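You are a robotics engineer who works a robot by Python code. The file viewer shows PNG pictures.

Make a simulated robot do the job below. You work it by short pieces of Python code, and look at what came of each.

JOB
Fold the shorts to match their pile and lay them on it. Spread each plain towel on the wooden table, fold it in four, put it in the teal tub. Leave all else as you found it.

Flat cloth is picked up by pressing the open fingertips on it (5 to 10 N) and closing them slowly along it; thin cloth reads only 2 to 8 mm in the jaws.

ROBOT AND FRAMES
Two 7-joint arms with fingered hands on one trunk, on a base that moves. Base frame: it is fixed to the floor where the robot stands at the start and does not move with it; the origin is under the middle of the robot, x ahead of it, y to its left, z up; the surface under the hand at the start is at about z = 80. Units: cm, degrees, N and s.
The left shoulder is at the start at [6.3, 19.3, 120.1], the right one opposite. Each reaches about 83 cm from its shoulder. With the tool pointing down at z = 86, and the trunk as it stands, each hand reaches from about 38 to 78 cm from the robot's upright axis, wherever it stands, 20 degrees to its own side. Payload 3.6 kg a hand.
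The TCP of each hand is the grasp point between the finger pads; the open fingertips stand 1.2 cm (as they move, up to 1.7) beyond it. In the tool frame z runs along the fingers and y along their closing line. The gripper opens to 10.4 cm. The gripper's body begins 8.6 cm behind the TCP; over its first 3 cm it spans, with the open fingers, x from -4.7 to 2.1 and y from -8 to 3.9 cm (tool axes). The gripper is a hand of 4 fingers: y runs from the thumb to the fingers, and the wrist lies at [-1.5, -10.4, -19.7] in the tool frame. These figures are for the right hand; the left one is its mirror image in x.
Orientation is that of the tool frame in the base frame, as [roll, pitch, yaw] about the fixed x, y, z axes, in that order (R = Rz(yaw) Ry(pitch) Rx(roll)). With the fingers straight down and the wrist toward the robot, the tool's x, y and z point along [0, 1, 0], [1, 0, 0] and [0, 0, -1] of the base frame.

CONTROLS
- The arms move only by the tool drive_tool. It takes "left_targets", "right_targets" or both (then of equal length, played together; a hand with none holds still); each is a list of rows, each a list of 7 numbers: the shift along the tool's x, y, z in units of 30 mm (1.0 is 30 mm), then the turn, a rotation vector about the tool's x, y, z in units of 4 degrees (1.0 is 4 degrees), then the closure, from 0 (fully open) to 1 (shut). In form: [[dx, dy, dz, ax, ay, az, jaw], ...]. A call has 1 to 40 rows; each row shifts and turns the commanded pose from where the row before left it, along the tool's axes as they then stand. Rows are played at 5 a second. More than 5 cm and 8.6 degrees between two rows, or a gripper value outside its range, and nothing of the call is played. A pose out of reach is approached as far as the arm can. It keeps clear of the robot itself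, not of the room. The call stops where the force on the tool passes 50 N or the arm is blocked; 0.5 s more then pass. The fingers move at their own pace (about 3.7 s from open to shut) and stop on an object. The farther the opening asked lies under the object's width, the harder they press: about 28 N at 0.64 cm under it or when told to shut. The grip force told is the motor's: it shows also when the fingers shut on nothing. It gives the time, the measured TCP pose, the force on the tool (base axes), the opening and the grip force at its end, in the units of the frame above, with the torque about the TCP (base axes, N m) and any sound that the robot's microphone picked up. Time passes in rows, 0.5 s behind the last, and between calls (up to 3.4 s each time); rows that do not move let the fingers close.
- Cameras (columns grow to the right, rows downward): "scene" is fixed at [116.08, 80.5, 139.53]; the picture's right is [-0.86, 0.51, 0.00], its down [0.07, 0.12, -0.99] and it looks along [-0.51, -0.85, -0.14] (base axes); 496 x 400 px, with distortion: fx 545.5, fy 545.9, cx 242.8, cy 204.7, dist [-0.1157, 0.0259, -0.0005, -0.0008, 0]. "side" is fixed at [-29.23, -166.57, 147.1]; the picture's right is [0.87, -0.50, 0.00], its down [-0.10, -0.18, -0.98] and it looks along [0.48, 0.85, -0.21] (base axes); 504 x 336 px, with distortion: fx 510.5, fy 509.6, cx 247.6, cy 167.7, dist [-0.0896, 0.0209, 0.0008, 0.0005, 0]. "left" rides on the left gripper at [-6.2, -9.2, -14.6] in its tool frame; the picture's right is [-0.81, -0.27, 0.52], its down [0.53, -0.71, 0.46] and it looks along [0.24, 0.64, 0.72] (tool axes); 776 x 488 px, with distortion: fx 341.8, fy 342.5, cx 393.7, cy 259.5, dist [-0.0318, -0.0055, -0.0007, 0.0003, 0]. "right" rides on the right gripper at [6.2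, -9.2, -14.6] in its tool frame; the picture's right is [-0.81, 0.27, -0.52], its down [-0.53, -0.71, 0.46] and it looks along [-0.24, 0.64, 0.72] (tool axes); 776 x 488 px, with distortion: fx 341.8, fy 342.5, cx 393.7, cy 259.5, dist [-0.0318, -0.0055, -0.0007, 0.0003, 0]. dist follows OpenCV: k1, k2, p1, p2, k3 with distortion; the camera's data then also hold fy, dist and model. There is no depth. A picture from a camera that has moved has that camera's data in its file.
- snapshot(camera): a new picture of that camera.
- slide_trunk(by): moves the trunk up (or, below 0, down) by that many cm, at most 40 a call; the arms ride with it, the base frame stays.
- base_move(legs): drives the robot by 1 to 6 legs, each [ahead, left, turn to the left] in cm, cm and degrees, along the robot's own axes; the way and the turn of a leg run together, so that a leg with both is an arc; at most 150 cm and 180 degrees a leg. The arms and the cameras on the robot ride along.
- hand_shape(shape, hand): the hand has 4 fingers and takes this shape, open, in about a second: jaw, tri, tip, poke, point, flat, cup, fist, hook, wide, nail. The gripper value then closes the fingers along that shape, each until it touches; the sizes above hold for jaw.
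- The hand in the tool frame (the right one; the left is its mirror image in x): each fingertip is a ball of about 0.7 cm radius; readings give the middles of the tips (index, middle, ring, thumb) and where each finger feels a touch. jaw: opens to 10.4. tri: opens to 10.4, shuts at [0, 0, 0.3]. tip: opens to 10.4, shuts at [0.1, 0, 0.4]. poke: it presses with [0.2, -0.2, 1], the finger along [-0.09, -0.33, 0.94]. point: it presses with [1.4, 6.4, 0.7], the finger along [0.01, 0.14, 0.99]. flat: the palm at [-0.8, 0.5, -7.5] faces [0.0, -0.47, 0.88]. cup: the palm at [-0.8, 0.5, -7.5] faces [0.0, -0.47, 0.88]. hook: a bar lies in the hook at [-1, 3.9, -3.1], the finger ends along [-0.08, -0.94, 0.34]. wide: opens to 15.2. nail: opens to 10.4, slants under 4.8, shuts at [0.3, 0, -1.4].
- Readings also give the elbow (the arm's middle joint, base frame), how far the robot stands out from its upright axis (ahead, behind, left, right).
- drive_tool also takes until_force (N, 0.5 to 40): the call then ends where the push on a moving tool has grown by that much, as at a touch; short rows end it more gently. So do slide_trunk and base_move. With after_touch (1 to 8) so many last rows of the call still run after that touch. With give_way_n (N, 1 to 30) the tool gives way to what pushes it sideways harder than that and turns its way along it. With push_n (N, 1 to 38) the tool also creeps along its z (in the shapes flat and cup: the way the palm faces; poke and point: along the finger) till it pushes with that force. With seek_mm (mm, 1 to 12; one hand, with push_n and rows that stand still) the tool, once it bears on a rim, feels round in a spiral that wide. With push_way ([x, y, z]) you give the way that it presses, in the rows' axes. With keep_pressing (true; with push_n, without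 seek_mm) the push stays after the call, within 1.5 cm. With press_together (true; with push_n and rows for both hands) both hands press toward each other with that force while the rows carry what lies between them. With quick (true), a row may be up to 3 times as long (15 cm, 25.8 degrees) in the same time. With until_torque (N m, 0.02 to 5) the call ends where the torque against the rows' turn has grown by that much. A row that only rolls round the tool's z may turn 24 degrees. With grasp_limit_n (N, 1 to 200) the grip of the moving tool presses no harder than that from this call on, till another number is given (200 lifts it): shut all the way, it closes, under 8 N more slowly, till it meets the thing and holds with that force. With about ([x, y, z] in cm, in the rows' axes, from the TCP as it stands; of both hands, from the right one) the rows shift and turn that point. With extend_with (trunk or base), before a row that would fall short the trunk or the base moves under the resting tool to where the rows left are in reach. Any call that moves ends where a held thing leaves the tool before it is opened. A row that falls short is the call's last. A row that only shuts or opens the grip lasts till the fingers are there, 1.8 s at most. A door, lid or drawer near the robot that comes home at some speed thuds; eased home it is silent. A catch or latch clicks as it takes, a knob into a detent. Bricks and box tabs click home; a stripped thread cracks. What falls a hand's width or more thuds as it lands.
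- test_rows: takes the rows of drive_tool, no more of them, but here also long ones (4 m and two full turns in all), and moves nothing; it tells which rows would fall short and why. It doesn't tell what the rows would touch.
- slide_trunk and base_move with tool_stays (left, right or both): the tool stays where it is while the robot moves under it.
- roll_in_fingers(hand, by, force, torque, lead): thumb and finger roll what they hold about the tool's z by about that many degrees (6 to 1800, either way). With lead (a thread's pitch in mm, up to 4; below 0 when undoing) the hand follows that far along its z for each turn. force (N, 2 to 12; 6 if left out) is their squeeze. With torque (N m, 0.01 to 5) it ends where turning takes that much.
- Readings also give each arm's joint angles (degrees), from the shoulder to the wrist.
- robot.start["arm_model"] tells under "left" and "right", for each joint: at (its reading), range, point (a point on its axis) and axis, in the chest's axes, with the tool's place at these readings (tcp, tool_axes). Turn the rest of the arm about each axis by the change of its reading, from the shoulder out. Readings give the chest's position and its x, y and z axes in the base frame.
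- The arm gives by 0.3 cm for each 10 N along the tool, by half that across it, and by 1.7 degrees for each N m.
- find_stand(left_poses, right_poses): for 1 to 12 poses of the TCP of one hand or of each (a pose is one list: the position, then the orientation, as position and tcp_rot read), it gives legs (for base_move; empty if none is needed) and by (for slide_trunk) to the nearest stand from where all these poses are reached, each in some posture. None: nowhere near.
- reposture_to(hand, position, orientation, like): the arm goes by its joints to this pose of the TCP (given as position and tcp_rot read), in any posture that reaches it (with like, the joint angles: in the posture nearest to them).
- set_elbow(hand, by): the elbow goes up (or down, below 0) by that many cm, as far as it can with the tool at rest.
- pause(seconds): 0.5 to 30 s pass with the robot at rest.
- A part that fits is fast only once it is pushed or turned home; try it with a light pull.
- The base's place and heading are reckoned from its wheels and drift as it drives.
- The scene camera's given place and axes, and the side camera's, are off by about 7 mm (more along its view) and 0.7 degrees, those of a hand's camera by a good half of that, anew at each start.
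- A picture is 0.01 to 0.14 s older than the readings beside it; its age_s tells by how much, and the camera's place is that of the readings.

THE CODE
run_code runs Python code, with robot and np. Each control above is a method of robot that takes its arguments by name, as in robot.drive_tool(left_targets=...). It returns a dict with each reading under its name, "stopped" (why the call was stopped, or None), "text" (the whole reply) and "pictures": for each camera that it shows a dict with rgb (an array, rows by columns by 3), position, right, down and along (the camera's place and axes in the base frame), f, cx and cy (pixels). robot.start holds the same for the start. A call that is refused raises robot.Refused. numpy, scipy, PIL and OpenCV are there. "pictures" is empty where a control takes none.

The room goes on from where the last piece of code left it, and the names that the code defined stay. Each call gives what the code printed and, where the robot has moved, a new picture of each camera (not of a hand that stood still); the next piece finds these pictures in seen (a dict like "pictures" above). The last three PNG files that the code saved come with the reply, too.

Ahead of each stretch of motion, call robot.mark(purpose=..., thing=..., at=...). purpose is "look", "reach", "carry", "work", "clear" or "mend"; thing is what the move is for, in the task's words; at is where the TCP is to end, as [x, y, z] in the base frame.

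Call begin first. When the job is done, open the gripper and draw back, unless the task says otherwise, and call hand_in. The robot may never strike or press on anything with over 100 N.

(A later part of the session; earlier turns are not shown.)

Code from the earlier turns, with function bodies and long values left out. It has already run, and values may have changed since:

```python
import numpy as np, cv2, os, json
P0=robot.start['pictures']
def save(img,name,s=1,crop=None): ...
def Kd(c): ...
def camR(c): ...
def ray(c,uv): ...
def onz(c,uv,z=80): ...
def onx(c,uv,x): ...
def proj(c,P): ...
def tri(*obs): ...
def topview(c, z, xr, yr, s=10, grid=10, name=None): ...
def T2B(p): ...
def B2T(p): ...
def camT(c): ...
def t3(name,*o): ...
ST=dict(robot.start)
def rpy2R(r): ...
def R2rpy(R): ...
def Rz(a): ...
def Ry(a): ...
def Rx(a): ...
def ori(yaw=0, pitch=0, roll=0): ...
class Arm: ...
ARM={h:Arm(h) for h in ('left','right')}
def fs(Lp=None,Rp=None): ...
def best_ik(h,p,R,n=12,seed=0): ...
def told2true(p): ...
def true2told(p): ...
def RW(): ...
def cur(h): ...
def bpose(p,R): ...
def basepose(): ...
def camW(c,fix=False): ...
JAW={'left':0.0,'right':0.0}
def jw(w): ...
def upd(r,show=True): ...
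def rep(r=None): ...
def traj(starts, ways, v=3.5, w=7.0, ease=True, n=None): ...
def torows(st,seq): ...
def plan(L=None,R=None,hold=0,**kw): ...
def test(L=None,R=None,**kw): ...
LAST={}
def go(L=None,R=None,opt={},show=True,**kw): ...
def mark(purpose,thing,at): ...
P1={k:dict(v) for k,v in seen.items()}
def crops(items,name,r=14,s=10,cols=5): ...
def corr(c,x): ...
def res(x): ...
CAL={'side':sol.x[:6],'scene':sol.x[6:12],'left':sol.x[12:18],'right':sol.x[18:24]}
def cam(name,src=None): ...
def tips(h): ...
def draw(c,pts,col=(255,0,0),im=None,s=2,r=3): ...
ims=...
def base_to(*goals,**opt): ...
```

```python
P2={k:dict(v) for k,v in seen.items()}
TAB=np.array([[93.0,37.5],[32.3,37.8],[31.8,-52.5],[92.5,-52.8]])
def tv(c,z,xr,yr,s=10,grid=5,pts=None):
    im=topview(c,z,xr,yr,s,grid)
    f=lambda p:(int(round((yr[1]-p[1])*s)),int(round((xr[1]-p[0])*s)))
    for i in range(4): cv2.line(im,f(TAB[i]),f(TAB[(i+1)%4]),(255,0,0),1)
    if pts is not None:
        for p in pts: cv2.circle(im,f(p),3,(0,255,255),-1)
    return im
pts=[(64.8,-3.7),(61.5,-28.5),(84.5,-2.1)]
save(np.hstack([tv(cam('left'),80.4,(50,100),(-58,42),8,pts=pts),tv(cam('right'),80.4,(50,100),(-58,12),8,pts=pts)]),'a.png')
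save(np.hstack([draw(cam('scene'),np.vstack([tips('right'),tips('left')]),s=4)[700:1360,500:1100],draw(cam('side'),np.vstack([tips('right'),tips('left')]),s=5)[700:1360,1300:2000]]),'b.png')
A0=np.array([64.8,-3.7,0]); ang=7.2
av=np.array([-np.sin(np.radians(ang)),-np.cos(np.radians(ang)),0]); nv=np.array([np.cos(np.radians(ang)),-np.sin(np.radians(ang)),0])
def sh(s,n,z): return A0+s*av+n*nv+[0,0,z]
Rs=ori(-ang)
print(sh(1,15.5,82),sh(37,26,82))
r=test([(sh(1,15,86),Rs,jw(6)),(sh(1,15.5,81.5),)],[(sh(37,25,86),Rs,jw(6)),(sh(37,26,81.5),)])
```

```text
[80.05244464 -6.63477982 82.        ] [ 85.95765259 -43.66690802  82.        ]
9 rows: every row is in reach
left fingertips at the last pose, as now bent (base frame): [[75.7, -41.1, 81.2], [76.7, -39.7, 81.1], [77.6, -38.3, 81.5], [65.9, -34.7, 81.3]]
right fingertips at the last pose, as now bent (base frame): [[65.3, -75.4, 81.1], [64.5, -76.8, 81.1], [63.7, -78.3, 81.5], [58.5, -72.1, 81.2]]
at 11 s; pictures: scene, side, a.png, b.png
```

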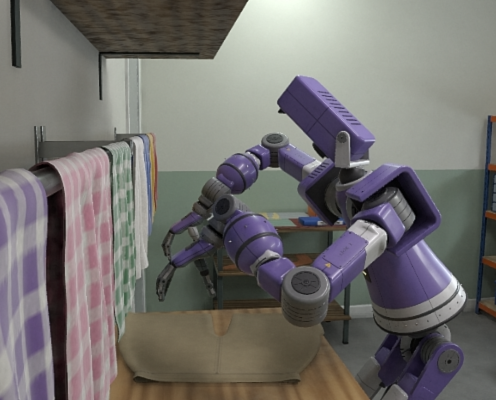

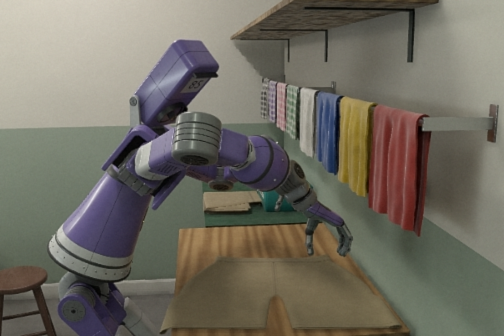

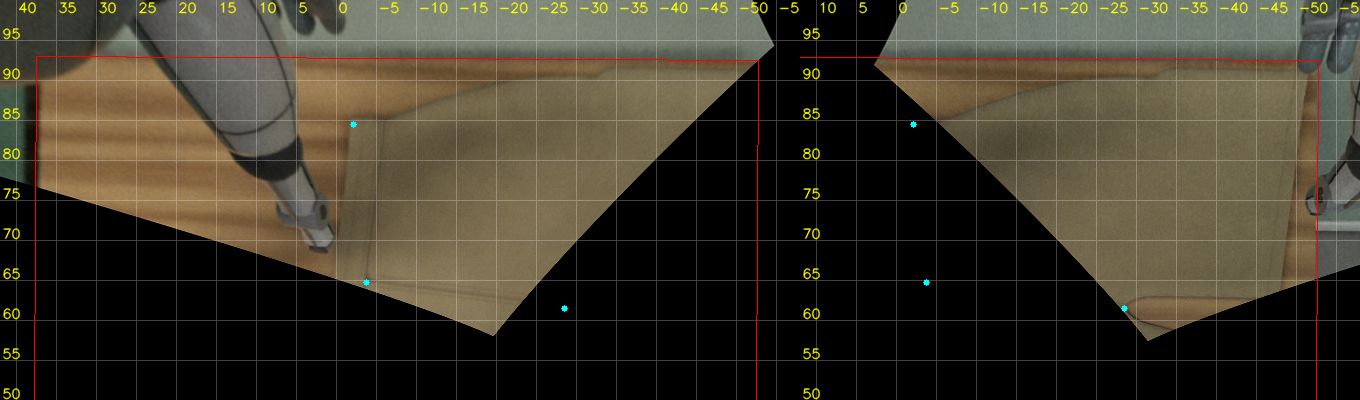

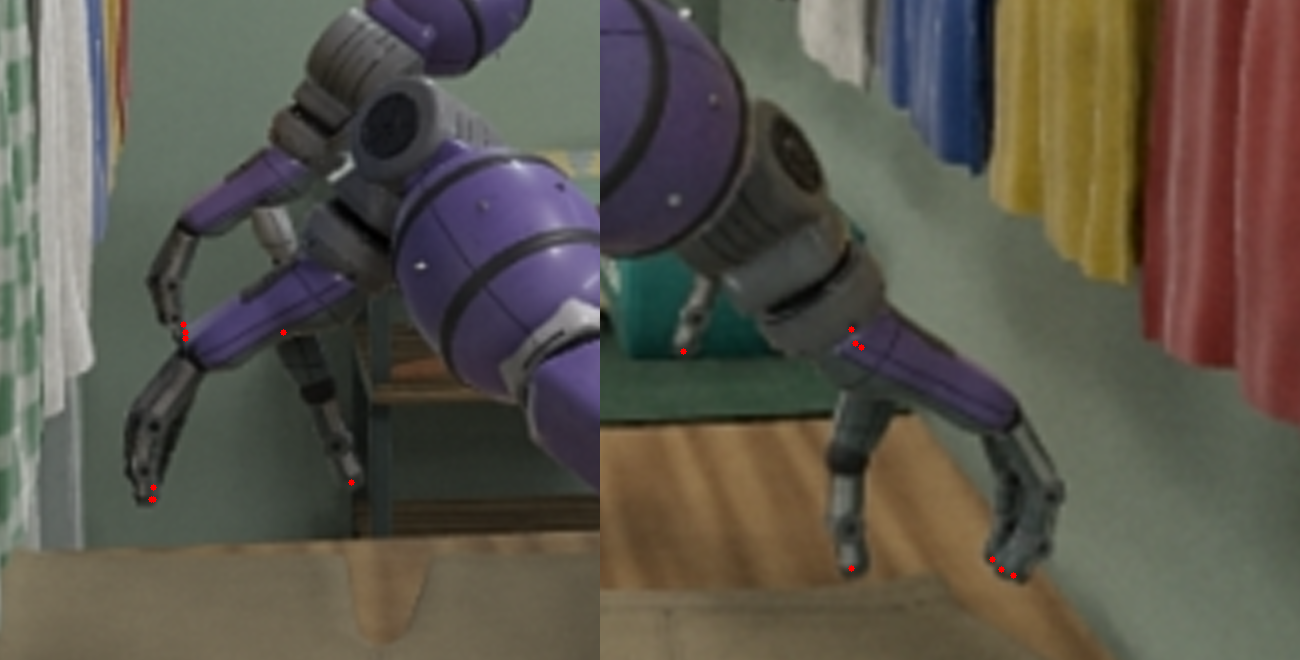

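```python
def pinch(hands,shift=0.0,force=7,pre=4,n=None,post=3,**opt):
    # press and close; shift = cm along tool y during the closing (dict or number)
    n=n or int(np.ceil((1-min(JAW[h] for h in hands))*3.7*5))+1
    rows={}
    for h in hands:
        s=shift[h] if isinstance(shift,dict) else shift; j0=JAW[h]
        rows[h+'_targets']=[[0,0,0,0,0,0,j0]]*pre+[[0,s/3/n,0,0,0,0,j0+(1-j0)*(i+1)/n] for i in range(n)]+[[0,0,0,0,0,0,1.0]]*post
    r=robot.drive_tool(**rows,push_n=force,**opt)
    for h in hands: JAW[h]=1.0
    LAST.update(r.get('pictures',{})); return upd(r)
mark('reach','shorts',sh(37,26.6,81.5))
r=go([(sh(1,15.3,87),Rs,jw(6)),(sh(1,16,82.4),)],[(sh(37,25.3,87),Rs,jw(6)),(sh(37,26.6,82.4),)],v=3)
if not r['stopped']:
    r=pinch(('left','right'),shift=-2.2)
    print(r['text'])
```

```text
10 rows
left [80.6 -6.8 82.4] z [ 0.  0. -1.] y [ 0.99 -0.13  0.  ] F [0. 0. 0.] w 5.92 g 0.0 q [72, 27, -55, 84, 28, -66, 40]
right [ 86.6 -43.8  82.4] z [-0. -0. -1.] y [ 0.99 -0.12  0.  ] F [0.1 0.  0.1] w 6.09 g 0.1 q [-66, 147, 52, 64, 67, -29, 64]
t 13.3 base [ 19.4 -17.1  -0.1] chest [15.1, -25.29, 120.86] [0.8305, -0.3564, -0.4281] out [74.0, 26.0, 39.0, 42.0]
left [80.6 -6.8 81.8] z [ 0.  0. -1.] y [ 0.99 -0.13  0.  ] F [-0.2  0.   0. ] w 5.92 g 0.0 q [71, 27, -55, 83, 28, -65, 40]
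right [ 86.5 -43.9  81.9] z [ 0. -0. -1.] y [ 0.99 -0.12  0.  ] F [0. 0. 0.] w 6.09 g 0.2 q [-66, 147, 52, 64, 67, -29, 64]
t 14.0 base [ 19.4 -17.1  -0.1] chest [15.1, -25.31, 120.86] [0.8305, -0.3563, -0.4281] out [74.0, 26.0, 39.0, 42.0]
  > right hand out of reach, approached as far as the arm can: row 2 (row 2: joint 1, 2 at its end (1 is at the shoulder); short by 0.0 cm and 0.0 degrees)
t: 14.0
left_position: [71.43, -37.97, 81.76]
left_tcp_rot: [180.0, -0.1, 59.6]
left_ft_force: [-0.2, 0.1, 0.0]
left_torque: [0.0, -0.02, 0.0]
left_width: 5.92
left_gripper_force: 0.0
left_shape: jaw
left_fingertips: [[-0.62, 3.73, 0.43], [1.04, 3.65, 0.35], [2.66, 3.79, -0.02], [-0.04, -3.81, 0.24]]
left_joint angles: [71.4, 26.8, -55.3, 83.1, 27.8, -64.7, 39.7]
left_elbow: [49.3, -6.0, 101.1]
right_position: [62.23, -74.45, 81.9]
right_tcp_rot: [179.9, 0.2, 59.9]
right_ft_force: [0.0, 0.0, 0.0]
right_torque: [0.0, 0.0, 0.0]
right_width: 6.09
right_gripper_force: 0.2
right_shape: jaw
right_fingertips: [[0.59, 3.7, 0.46], [-1.09, 3.7, 0.34], [-2.65, 3.83, 0.08], [0.0, -3.85, 0.33]]
right_joint angles: [-66.3, 146.8, 51.7, 63.6, 66.6, -28.7, 64.5]
right_elbow: [28.3, -68.4, 117.4]
right hand out of reach, approached as far as the arm can: row 2 (row 2: joint 1, 2 at its end (1 is at the shoulder); short by 0.0 cm and 0.0 degrees)
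left joints allow a turn about the tool's z of: [80.0, -100.0]
right joints allow a turn about the tool's z of: [0.0, -10.0]
trunk travel left (down, up): [-43.1, 10.5]
robot x, y, heading: [11.07, -23.4, -23.3]
stands out: [74.0, 26.0, 39.0, 42.0]
chest position: [15.1, -25.31, 120.86]
chest axes: [[0.8305, -0.3563, -0.4281], [0.3943, 0.919, 0.0], [0.3934, -0.1689, 0.9037]]
at 14 s; pictures: scene, right, left, side
```

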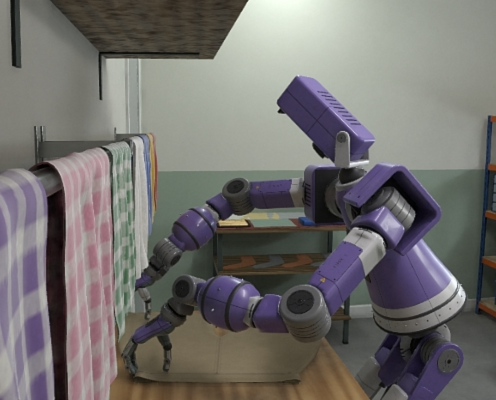

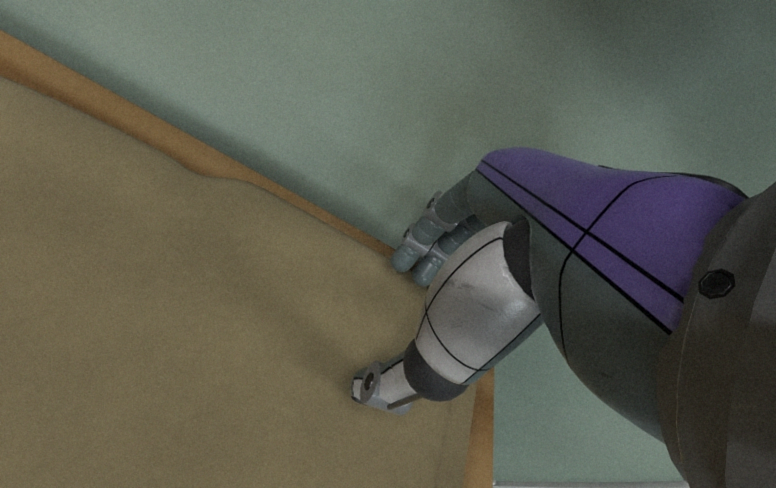

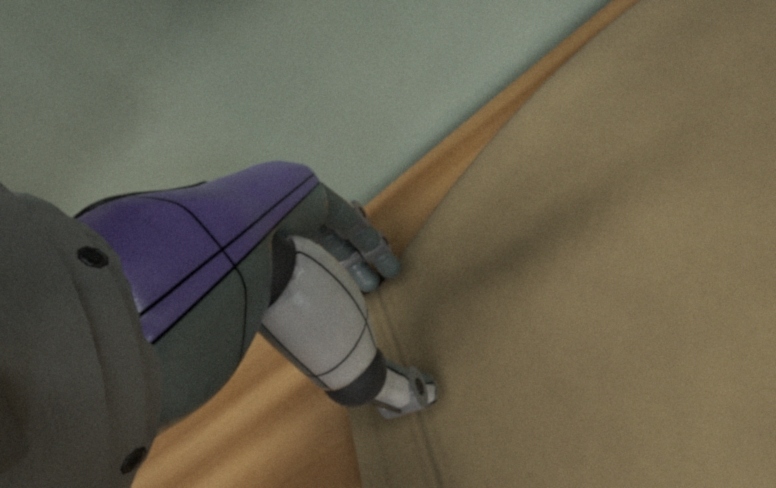

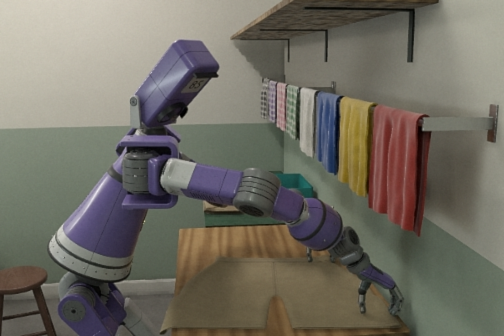

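```python
JAW['left']=JAW['right']=jw(6)
def chest():
    return told2true(ST['chest position']), RW()@np.array(ST['chest axes']).T
def ikw(h,p,R,q,ch=None,**k):
    cp,cR=ch or chest(); return ARM[h].ik(cR.T@(np.array(p,float)-cp),cR.T@R,q,**k)
def fkw(h,q,ch=None):
    cp,cR=ch or chest(); p,R,pts,_=ARM[h].fk(q,True); return cp+cR@p,cR@R,cp+pts@cR.T
qn=np.array(ST['right_joint angles']); print(fkw('right',qn)[0])
for pa,pb in [((66,-52,94),(72,-48,92)),((62,-55,95),(70,-50,93)),((70,-48,92),(76,-45,90))]:
    q=qn.copy()
    for t in np.linspace(0,1,12): q,_,_=ikw('right',cur('right')[0]*(1-t)+np.array(pa)*t,Rs,q,it=12,margin=0)
    for like in ([45,55,-35,105,40,-65,50],[50,30,-20,105,20,-80,25]):
        q2,e,_=ikw('right',pb,Rs,like,center=0)
        path=np.array([fkw('right',q*(1-t)+q2*t)[0] for t in np.linspace(0,1,7)])
        print(pa,q.round(),q2.round(),round(e,2),path.round().astype(int).tolist())
```

```text
[ 86.48762912 -43.96235196  81.84339493]
(66, -52, 94) [-22. 100.  30. 122.  52. -50.  63.] [ 57.  59. -32. 112.  42. -75.  44.] 0.0 [[66, -52, 94], [65, -57, 94], [65, -59, 94], [65, -59, 92], [67, -57, 91], [69, -53, 91], [72, -48, 92]]
(66, -52, 94) [-22. 100.  30. 122.  52. -50.  63.] [ 46.  40.  -8. 112.  31. -88.  26.] 0.0 [[66, -52, 94], [65, -58, 95], [65, -61, 94], [65, -62, 93], [66, -59, 91], [69, -55, 91], [72, -48, 92]]
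(62, -55, 95) [-14.  81.  33. 127.  55. -61.  45.] [ 53.  66. -29. 115.  46. -73.  44.] 0.0 [[62, -55, 95], [63, -56, 94], [63, -56, 93], [65, -55, 93], [66, -54, 92], [68, -52, 92], [70, -50, 93]]
(62, -55, 95) [-14.  81.  33. 127.  55. -61.  45.] [ 42.  44.  -3. 115.  35. -89.  25.] 0.0 [[62, -55, 95], [62, -58, 95], [63, -59, 94], [63, -58, 93], [65, -57, 92], [67, -54, 92], [70, -50, 93]]
(70, -48, 92) [-34. 115.  36. 116.  48. -45.  79.] [ 63.  49. -37. 103.  36. -76.  42.] 0.0 [[70, -48, 92], [69, -59, 95], [67, -65, 94], [66, -66, 92], [67, -62, 89], [71, -55, 88], [76, -45, 90]]
(70, -48, 92) [-34. 115.  36. 116.  48. -45.  79.] [ 53.  33. -15. 103.  25. -85.  25.] 0.0 [[70, -48, 92], [69, -60, 95], [67, -67, 95], [65, -68, 92], [67, -64, 88], [71, -56, 87], [76, -45, 90]]
at 14 s; pictures: none, as the robot has not moved
```

```python
mark('mend','shorts',sh(37,26.6,82.2))
r=go(R=[((83,-44.5,87),),((66,-52,95),)],v=4)
bp=bpose((73,-47.5,92),Rs)
r=upd(robot.reposture_to(hand='right',position=bp[:3],orientation=bp[3:],like=[58,48,-32,108,36,-78,42]))
if ST['right_joint angles'][1]<85:
    r=go(R=[(sh(37,25.3,86),Rs,jw(6)),(sh(37,26.6,81.9),)],v=3)
```

```text
9 rows
left [80.6 -6.7 81.8] z [ 0.  0. -1.] y [ 0.99 -0.13  0.  ] F [0. 0. 0.] w 5.92 g 0.1 q [72, 27, -55, 83, 28, -65, 40]
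right [ 66.  -51.8  94.9] z [ 0. -0. -1.] y [ 0.99 -0.12  0.  ] F [ 0.1 -0.1  0. ] w 6.09 g 0.1 q [-32, 97, 45, 123, 54, -54, 60]
t 16.2 base [ 19.4 -17.1  -0.1] chest [15.11, -25.31, 120.8] [0.8301, -0.3561, -0.4291] out [68.0, 26.0, 39.0, 57.0]
left [80.6 -6.8 81.8] z [ 0.  0. -1.] y [ 0.99 -0.13  0.  ] F [0.1 0.1 0. ] w 5.92 g 0.1 q [72, 27, -55, 83, 28, -65, 40]
right [ 73.  -47.5  92. ] z [-0. -0. -1.] y [ 0.99 -0.13 -0.  ] F [ 0.1 -0.3  0.2] w 6.09 g 0.0 q [56, 54, -28, 110, 39, -79, 40]
t 19.4 base [ 19.4 -17.1  -0.1] chest [15.11, -25.31, 120.8] [0.8301, -0.3562, -0.4291] out [68.0, 26.0, 39.0, 52.0]
8 rows
left [80.6 -6.8 81.8] z [ 0.  0. -1.] y [ 0.99 -0.13  0.  ] F [-0.   0.1 -0.1] w 5.92 g 0.2 q [72, 27, -55, 83, 28, -65, 40]
right [ 86.5 -43.6  81.9] z [-0.  0. -1.] y [ 0.99 -0.13 -0.  ] F [ 0.3 -0.2  0.2] w 6.09 g 0.2 q [71, 28, -38, 64, 28, -60, 27]
t 21.5 base [ 19.4 -17.1  -0.1] chest [15.11, -25.31, 120.8] [0.8301, -0.3562, -0.4291] out [74.0, 26.0, 39.0, 40.0]
at 21 s; pictures: scene, side
```

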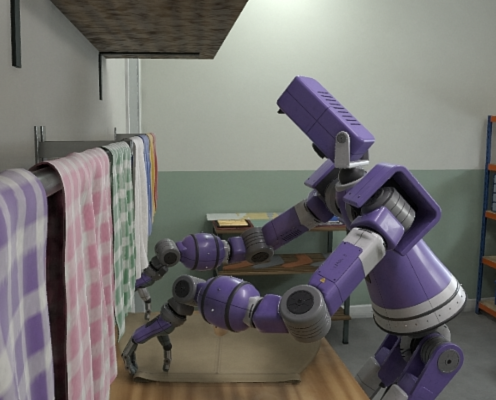

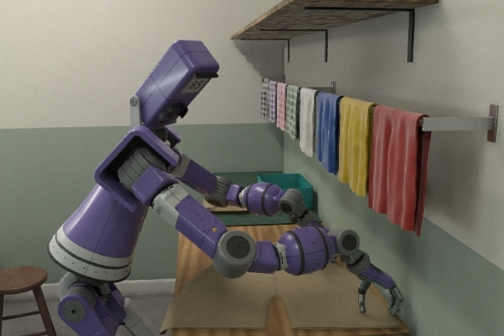

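```python
mark('work','shorts',sh(37,24.4,81.3))
r=pinch(('left','right'),shift=-2.2)
print(r['text'])
```

```text
left [78.6 -6.4 81.2] z [ 0.01 -0.   -1.  ] y [ 0.99 -0.12  0.01] F [1.7 1.6 8.2] w 0.99 g 28.0 q [68, 29, -55, 88, 26, -65, 42]
right [ 84.6 -43.4  81.2] z [ 0.01  0.   -1.  ] y [ 0.99 -0.12  0.01] F [ 2.1 -0.4  8.1] w 1.12 g 27.6 q [67, 30, -37, 70, 27, -60, 30]
t 25.8 base [ 19.4 -17.1  -0.1] chest [15.03, -25.23, 120.81] [0.8304, -0.3564, -0.4282] out [70.0, 26.0, 40.0, 41.0]
t: 25.8
left_position: [69.73, -36.86, 81.18]
left_tcp_rot: [179.4, 0.0, 59.7]
left_ft_force: [2.2, 0.8, 8.2]
left_mean force: [1.43, -1.07, 8.32]
left_torque: [-0.07, -0.06, 0.03]
left_width: 0.99
left_gripper_force: 28.0
left_shape: jaw
left_fingertips: [[-0.92, 1.28, 0.44], [0.99, 1.26, 0.3], [2.79, 0.85, 0.01], [-0.36, -0.41, 0.02]]
left_joint angles: [68.4, 29.2, -55.0, 88.4, 25.8, -65.4, 42.0]
left_elbow: [48.5, -4.4, 100.3]
right_position: [60.66, -73.25, 81.21]
right_tcp_rot: [179.2, -0.2, 59.7]
right_ft_force: [1.8, -1.2, 8.1]
right_mean force: [2.27, -0.24, 7.55]
right_torque: [-0.02, -0.03, 0.01]
right_width: 1.12
right_gripper_force: 27.6
right_shape: jaw
right_fingertips: [[0.68, 1.23, 0.32], [-1.12, 1.31, 0.31], [-2.73, 0.86, 0.18], [0.14, -0.42, 0.01]]
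right_joint angles: [67.0, 30.5, -36.7, 70.5, 27.1, -60.4, 29.7]
right_elbow: [22.1, -64.8, 100.7]
left joints allow a turn about the tool's z of: [90.0, -110.0]
right joints allow a turn about the tool's z of: [80.0, -60.0]
trunk travel left (down, up): [-43.1, 10.5]
robot x, y, heading: [11.07, -23.4, -23.3]
stands out: [70.0, 26.0, 40.0, 41.0]
chest position: [15.03, -25.23, 120.81]
chest axes: [[0.8304, -0.3564, -0.4282], [0.3942, 0.919, -0.0004], [0.3937, -0.1685, 0.9037]]
at 26 s; pictures: scene, right, left, side
```

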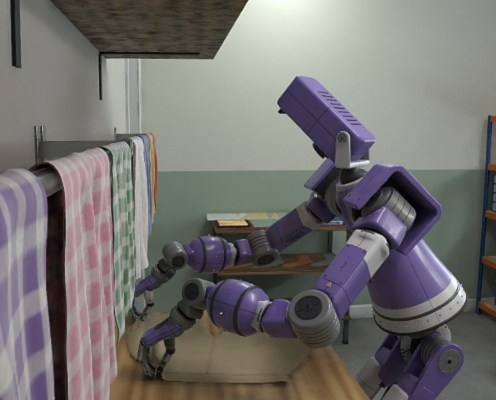

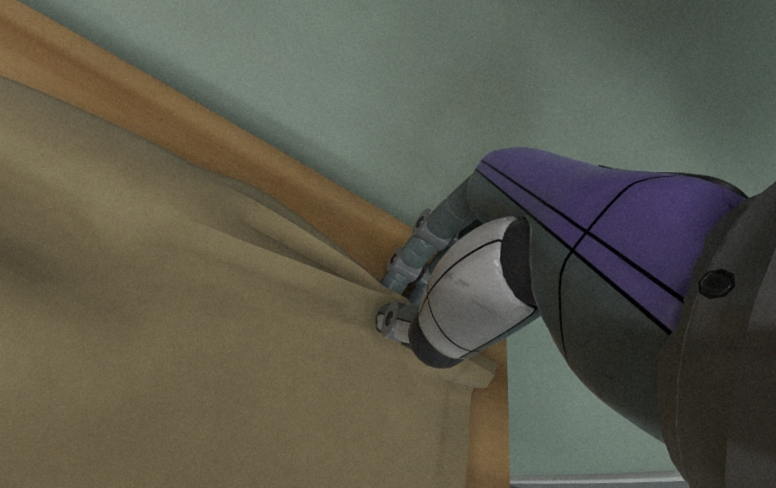

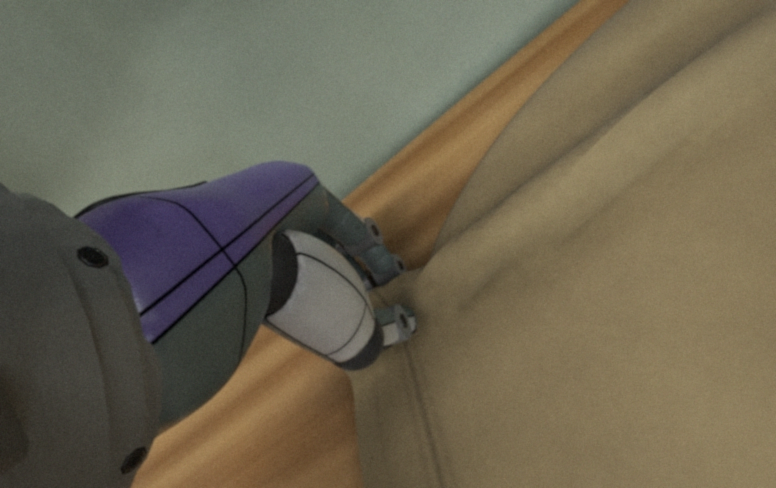

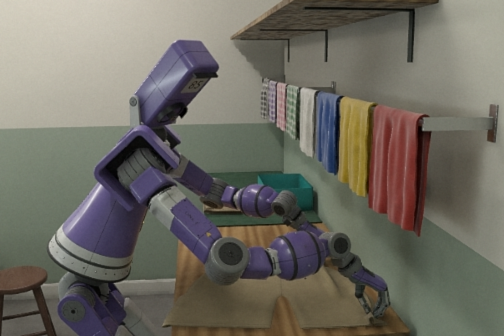

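```python
rl,rr=13.6,24.2
def arc(s,r,a,k=0.85,z0=81.3): return sh(s,r*np.cos(np.radians(a)),z0+k*r*np.sin(np.radians(a)))
Lw=[(arc(1,rl,a,0.88),ori(-ang+7*a/65)) for a in (20,42,65)]
Rw=[(arc(37,rr,a),ori(-ang+7*a/65)) for a in (20,42,65)]
mark('work','shorts',Rw[-1][0])
r=go(Lw,Rw,v=2.4)
```

```text
12 rows
left [70.3 -5.6 91.8] z [-0.01 -0.   -1.  ] y [ 1.   -0.01 -0.01] F [-0.  -1.4 -0.4] w 0.24 g 27.7 q [69, 37, -50, 118, 29, -92, 55]
right [ 70.3 -41.7  99.5] z [-0.01 -0.   -1.  ] y [ 1.   -0.01 -0.01] F [ 0.3  1.1 -1. ] w 0.56 g 27.9 q [64, 50, -26, 120, 45, -94, 39]
t 28.8 base [ 19.4 -17.1  -0.1] chest [15.09, -25.3, 120.89] [0.8307, -0.3565, -0.4276] out [56.0, 26.0, 44.0, 50.0]
at 29 s; pictures: scene, right, left, side
```

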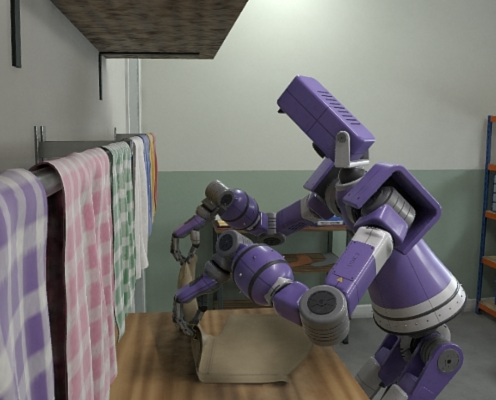

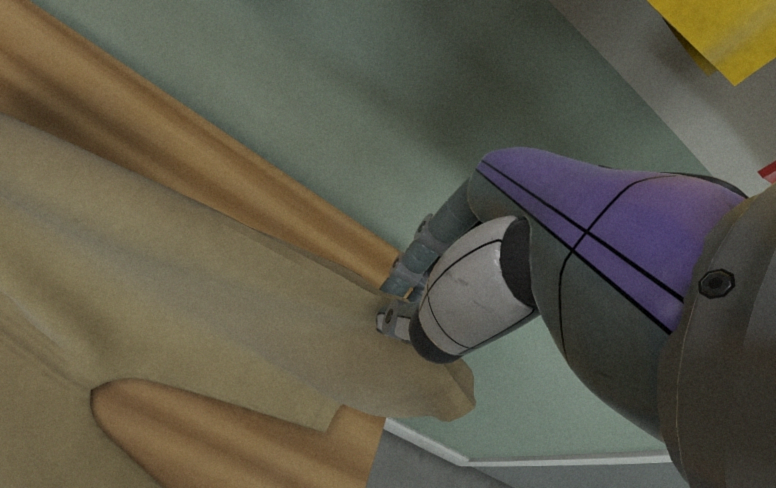

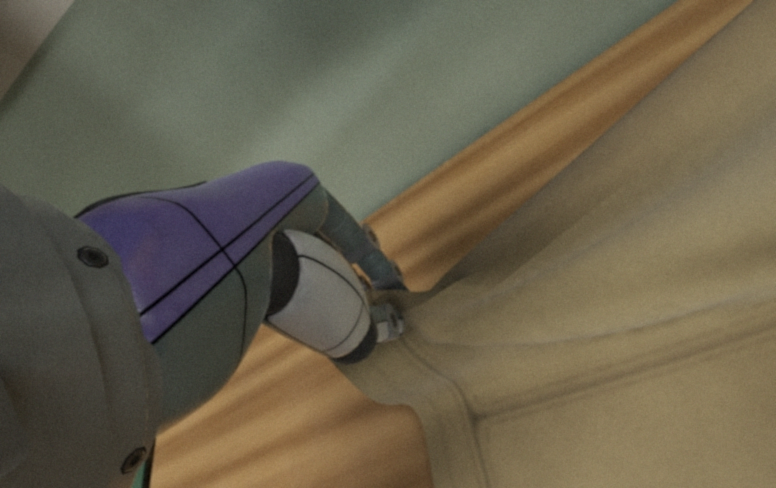

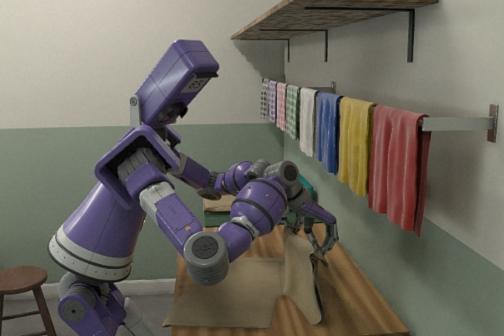

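```python
def views(names,z=80.6,xr=(25,97),yr=(-58,12),s=10,name='a.png',pts=None,cols=2,src=None):
    ims=[tv(cam(n,src),z,xr,yr,s,5,pts) for n in names]
    while len(ims)%cols: ims.append(np.zeros_like(ims[0]))
    save(np.vstack([np.hstack(ims[i:i+cols]) for i in range(0,len(ims),cols)]),name)
views(('side','scene','left','right'),pts=[(64.8,-3.7),(61.5,-28.5),(45.5,2.8),(55.7,-47)])
save(np.hstack([cv2.resize(seen['side']['rgb'][190:336,230:400],None,fx=5,fy=5,interpolation=cv2.INTER_CUBIC),cv2.resize(seen['scene']['rgb'][244:390,150:290],None,fx=5,fy=5,interpolation=cv2.INTER_CUBIC)]),'b.png')
```

```text
at 29 s; pictures: a.png, b.png
```

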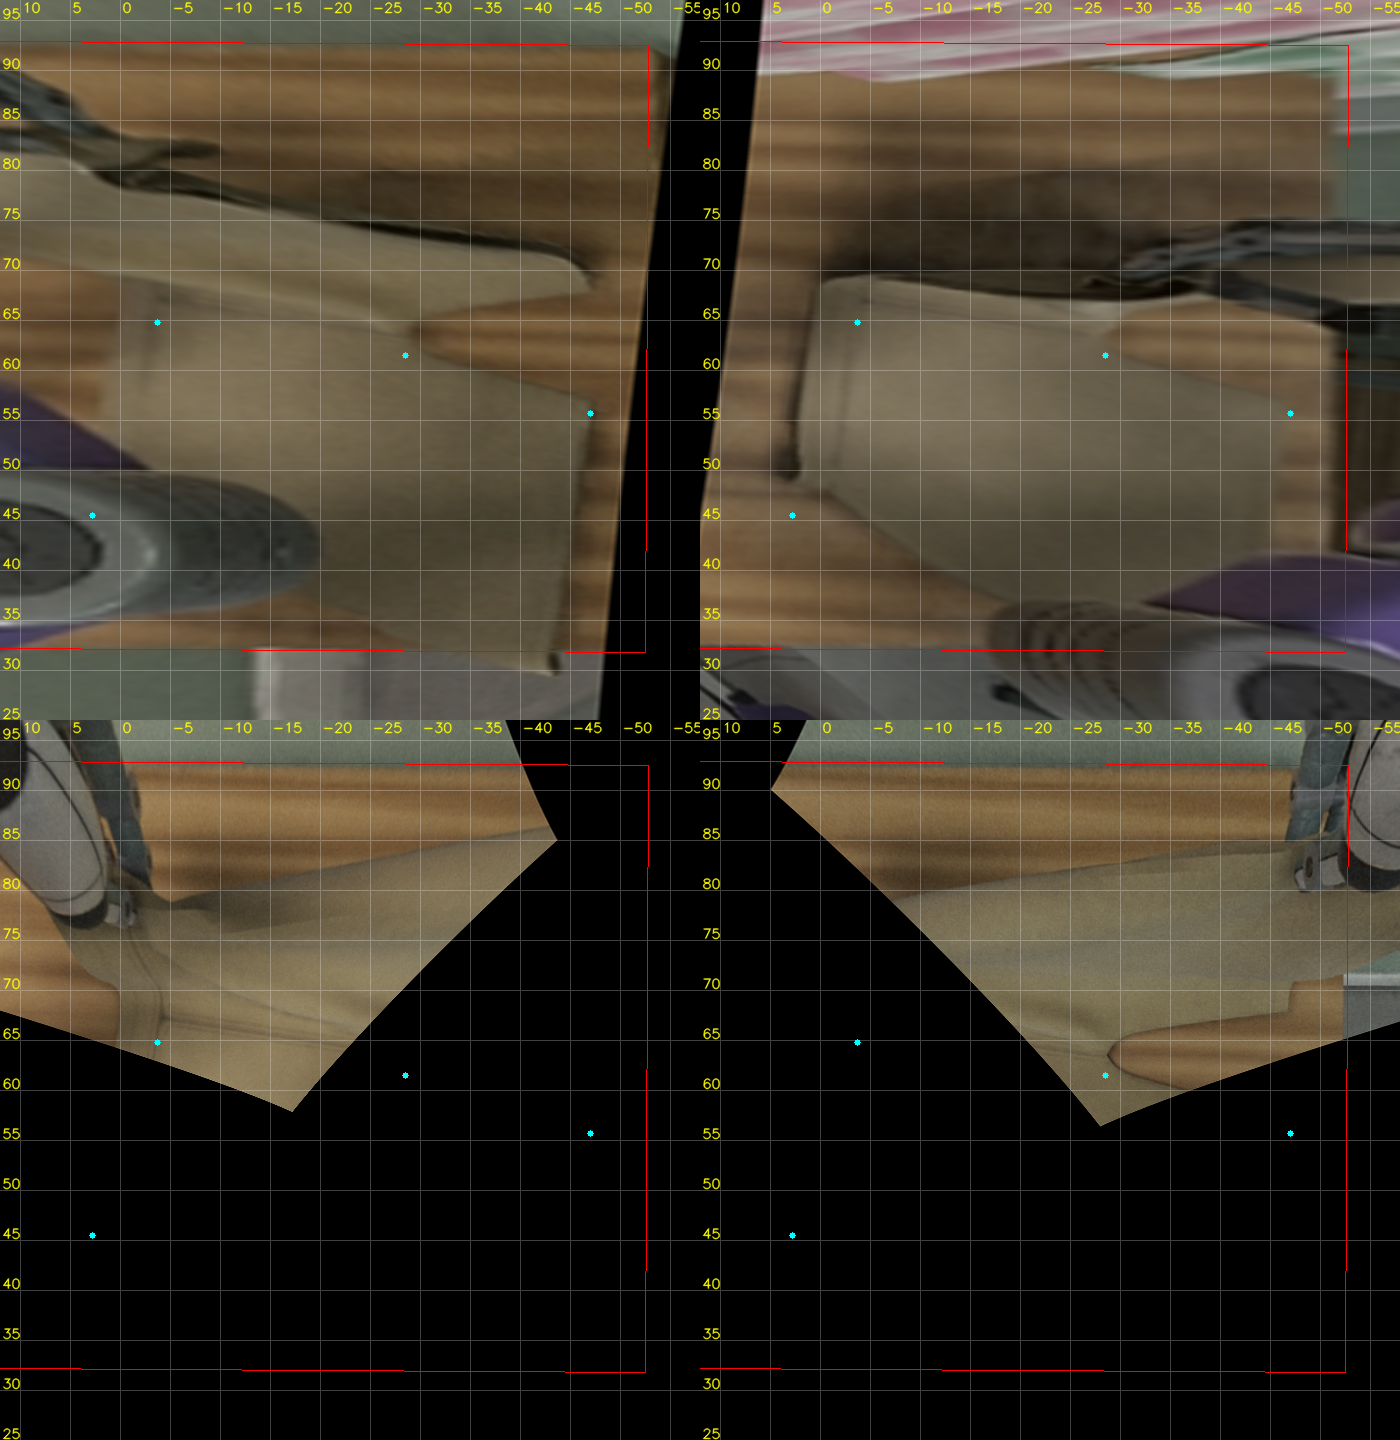

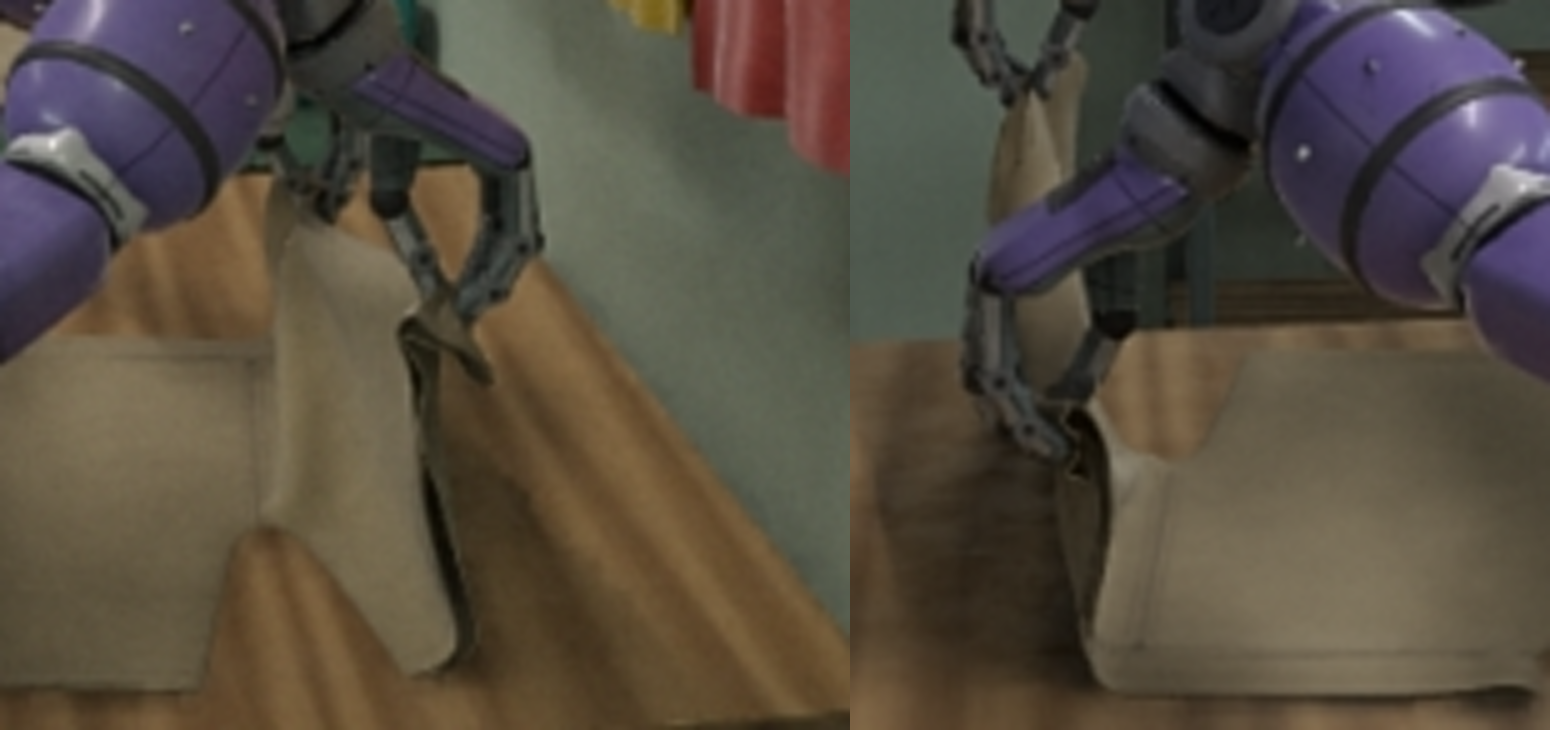

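```python
A0=np.array([67.3,-4.2,0]); ang=8.6
av=np.array([-np.sin(np.radians(ang)),-np.cos(np.radians(ang)),0]); nv=np.array([np.cos(np.radians(ang)),-np.sin(np.radians(ang)),0])
def rigid_base(Lg,Rg):
    l,r_=cur('left')[0],cur('right')[0]; a=np.arctan2(*(Lg-Rg)[1::-1])-np.arctan2(*(l-r_)[1::-1]); a=np.degrees(a)
    u,v,hd=basepose(); b=Rz(a)@(np.array([u,v,0])-(l+r_)/2*[1,1,0])+(Lg+Rg)/2*[1,1,0]
    return b[0],b[1],hd+a
g=rigid_base(sh(1,-5.3,0),sh(36.6,-9,0)); print(g)
mark('work','shorts',sh(36.6,-24.5,83.5))
r=base_to(g)
Lw=[(sh(1,-9.5,88.5),ori(-ang-2,10)),(sh(1.2,-12.8,83.3),ori(-ang,25))]
Rw=[(sh(36.6,-18,93.5),ori(-ang-2,10)),(sh(36.2,-24.5,83.5),ori(-ang,25))]
t=test(Lw,Rw,v=2.4)
if 'every row' in t['text']: r=go(Lw,Rw,v=2.4)
views(('side','scene','left','right'))
```

```text
(np.float64(9.748369380558259), np.float64(-2.651360208152095), np.float64(-14.67043247648596))
left [62.1 -4.7 91.8] z [-0.01  0.   -1.  ] y [ 0.96 -0.26 -0.01] F [-0.4 -1.4 -0.2] w 0.24 g 28.1 q [69, 37, -50, 118, 29, -92, 55]
right [ 52.9 -39.6  99.6] z [-0.01  0.   -1.  ] y [ 0.97 -0.26 -0.01] F [ 0.2  1.2 -0.8] w 0.54 g 28.4 q [64, 50, -26, 120, 45, -94, 39]
t 31.2 base [  9.6  -2.5 -14.7] chest [11.4, -9.36, 120.9] [0.7121, -0.5571, -0.4273] out [56.0, 26.0, 44.0, 50.0]
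12 rows: every row is in reach
left fingertips at the last pose, as now bent (base frame): [[49.5, -25.9, 83.4], [50.4, -24.2, 83.4], [50.5, -22.5, 83.4], [48.8, -24.4, 83.3]]
right fingertips at the last pose, as now bent (base frame): [[21.7, -48.5, 83.7], [20.7, -49.8, 83.7], [19.2, -50.9, 83.7], [20.1, -48.0, 83.2]]
12 rows
left [54.5 -3.5 83.4] z [ 0.42 -0.06 -0.91] y [ 0.9  -0.14  0.42] F [-0.5 -0.8 -0.3] w 0.22 g 27.7 q [44, 41, -67, 129, -28, -83, 80]
right [ 37.6 -36.3  83.4] z [ 0.42 -0.07 -0.91] y [ 0.9  -0.14  0.42] F [0.9 0.8 0.5] w 0.27 g 27.8 q [-20, 47, 1, 137, -15, -32, 55]
t 34.2 base [  9.5  -2.5 -14.7] chest [11.42, -9.38, 120.89] [0.7119, -0.5571, -0.4277] out [47.0, 26.0, 45.0, 50.0]
at 34 s; pictures: scene, right, left, side, a.png
```

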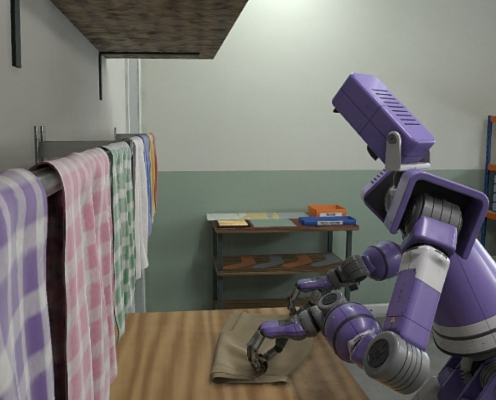

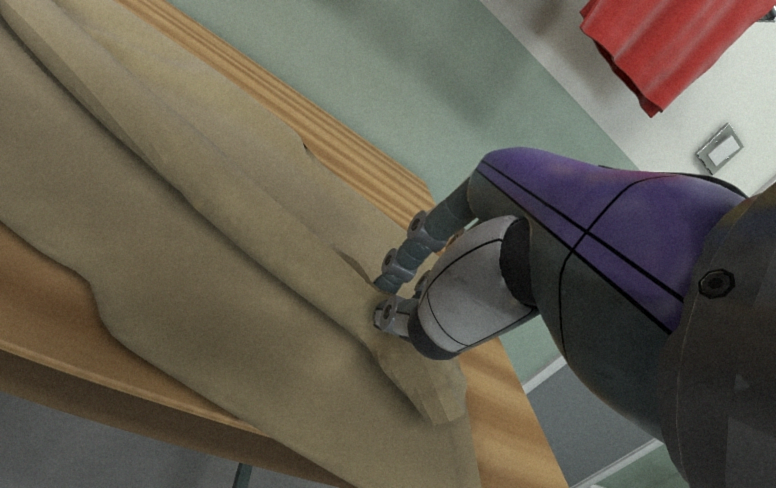

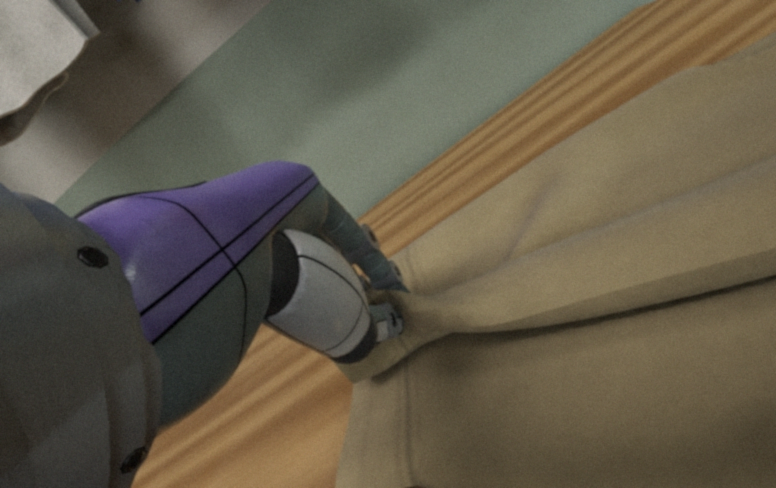

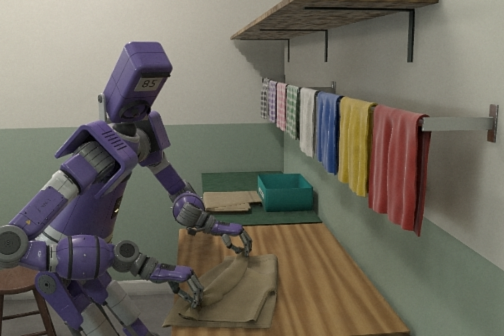

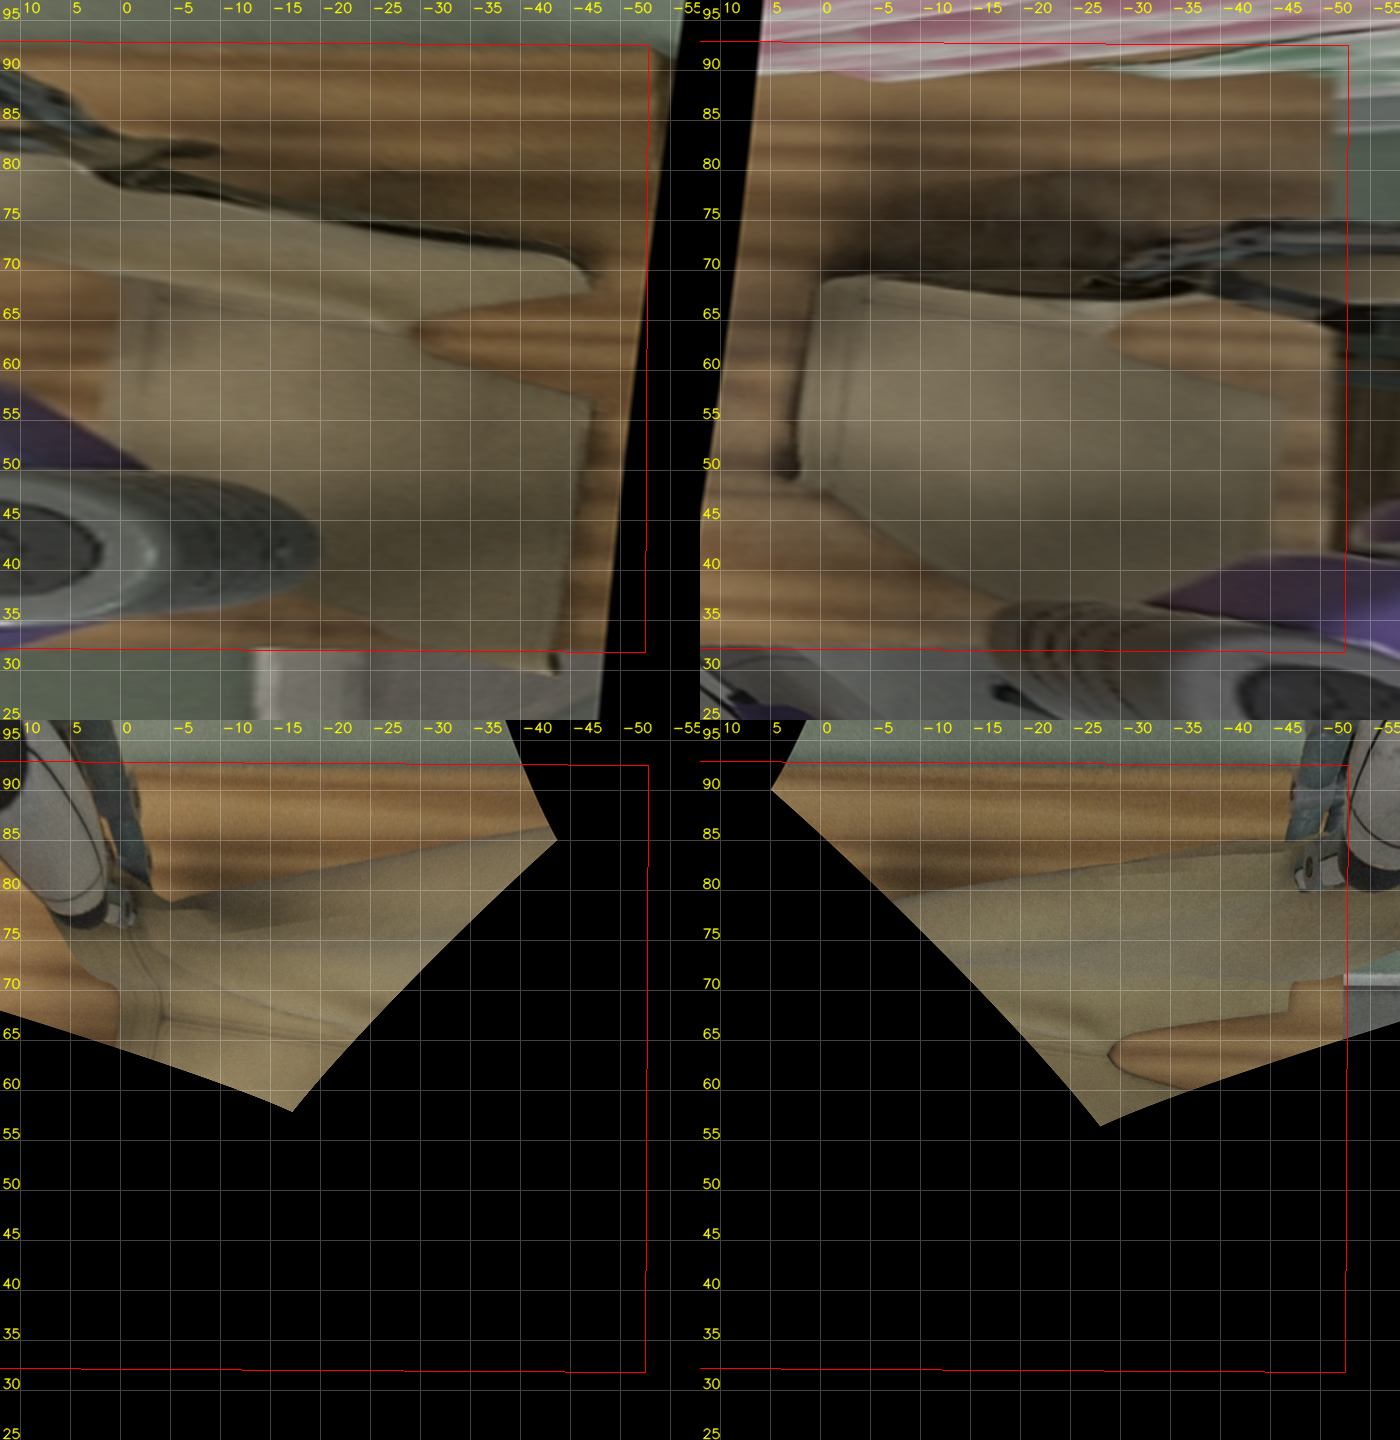

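```python
NOW={}
def snap(*names):
    for n in names or ('side','scene','left','right'):
        r=robot.snapshot(camera=n); NOW[n]=r['pictures'][n]
    return NOW
def cam(name,src=None):
    c=(src or NOW)[name]; return corr(camW(c,fix=name in('side','scene')),CAL[name])
def zoom(name,box,s):
    x0,y0,x1,y1=box; return cv2.resize(np.ascontiguousarray(NOW[name]['rgb'][y0:y1,x0:x1]),None,fx=s,fy=s,interpolation=cv2.INTER_CUBIC)
def hs(*ims):
    H=max(i.shape[0] for i in ims); return np.hstack([cv2.copyMakeBorder(i,0,H-i.shape[0],0,4,cv2.BORDER_CONSTANT) for i in ims])
def vs(*ims):
    W=max(i.shape[1] for i in ims); return np.vstack([cv2.copyMakeBorder(i,0,4,0,W-i.shape[1],cv2.BORDER_CONSTANT) for i in ims])
NOW.update(seen)
views(('side','scene','left','right'),z=81,xr=(25,80))
save(hs(zoom('side',(160,235,300,336),6),zoom('scene',(195,290,325,391),6)),'b.png')
```

```text
at 34 s; pictures: a.png, b.png
```

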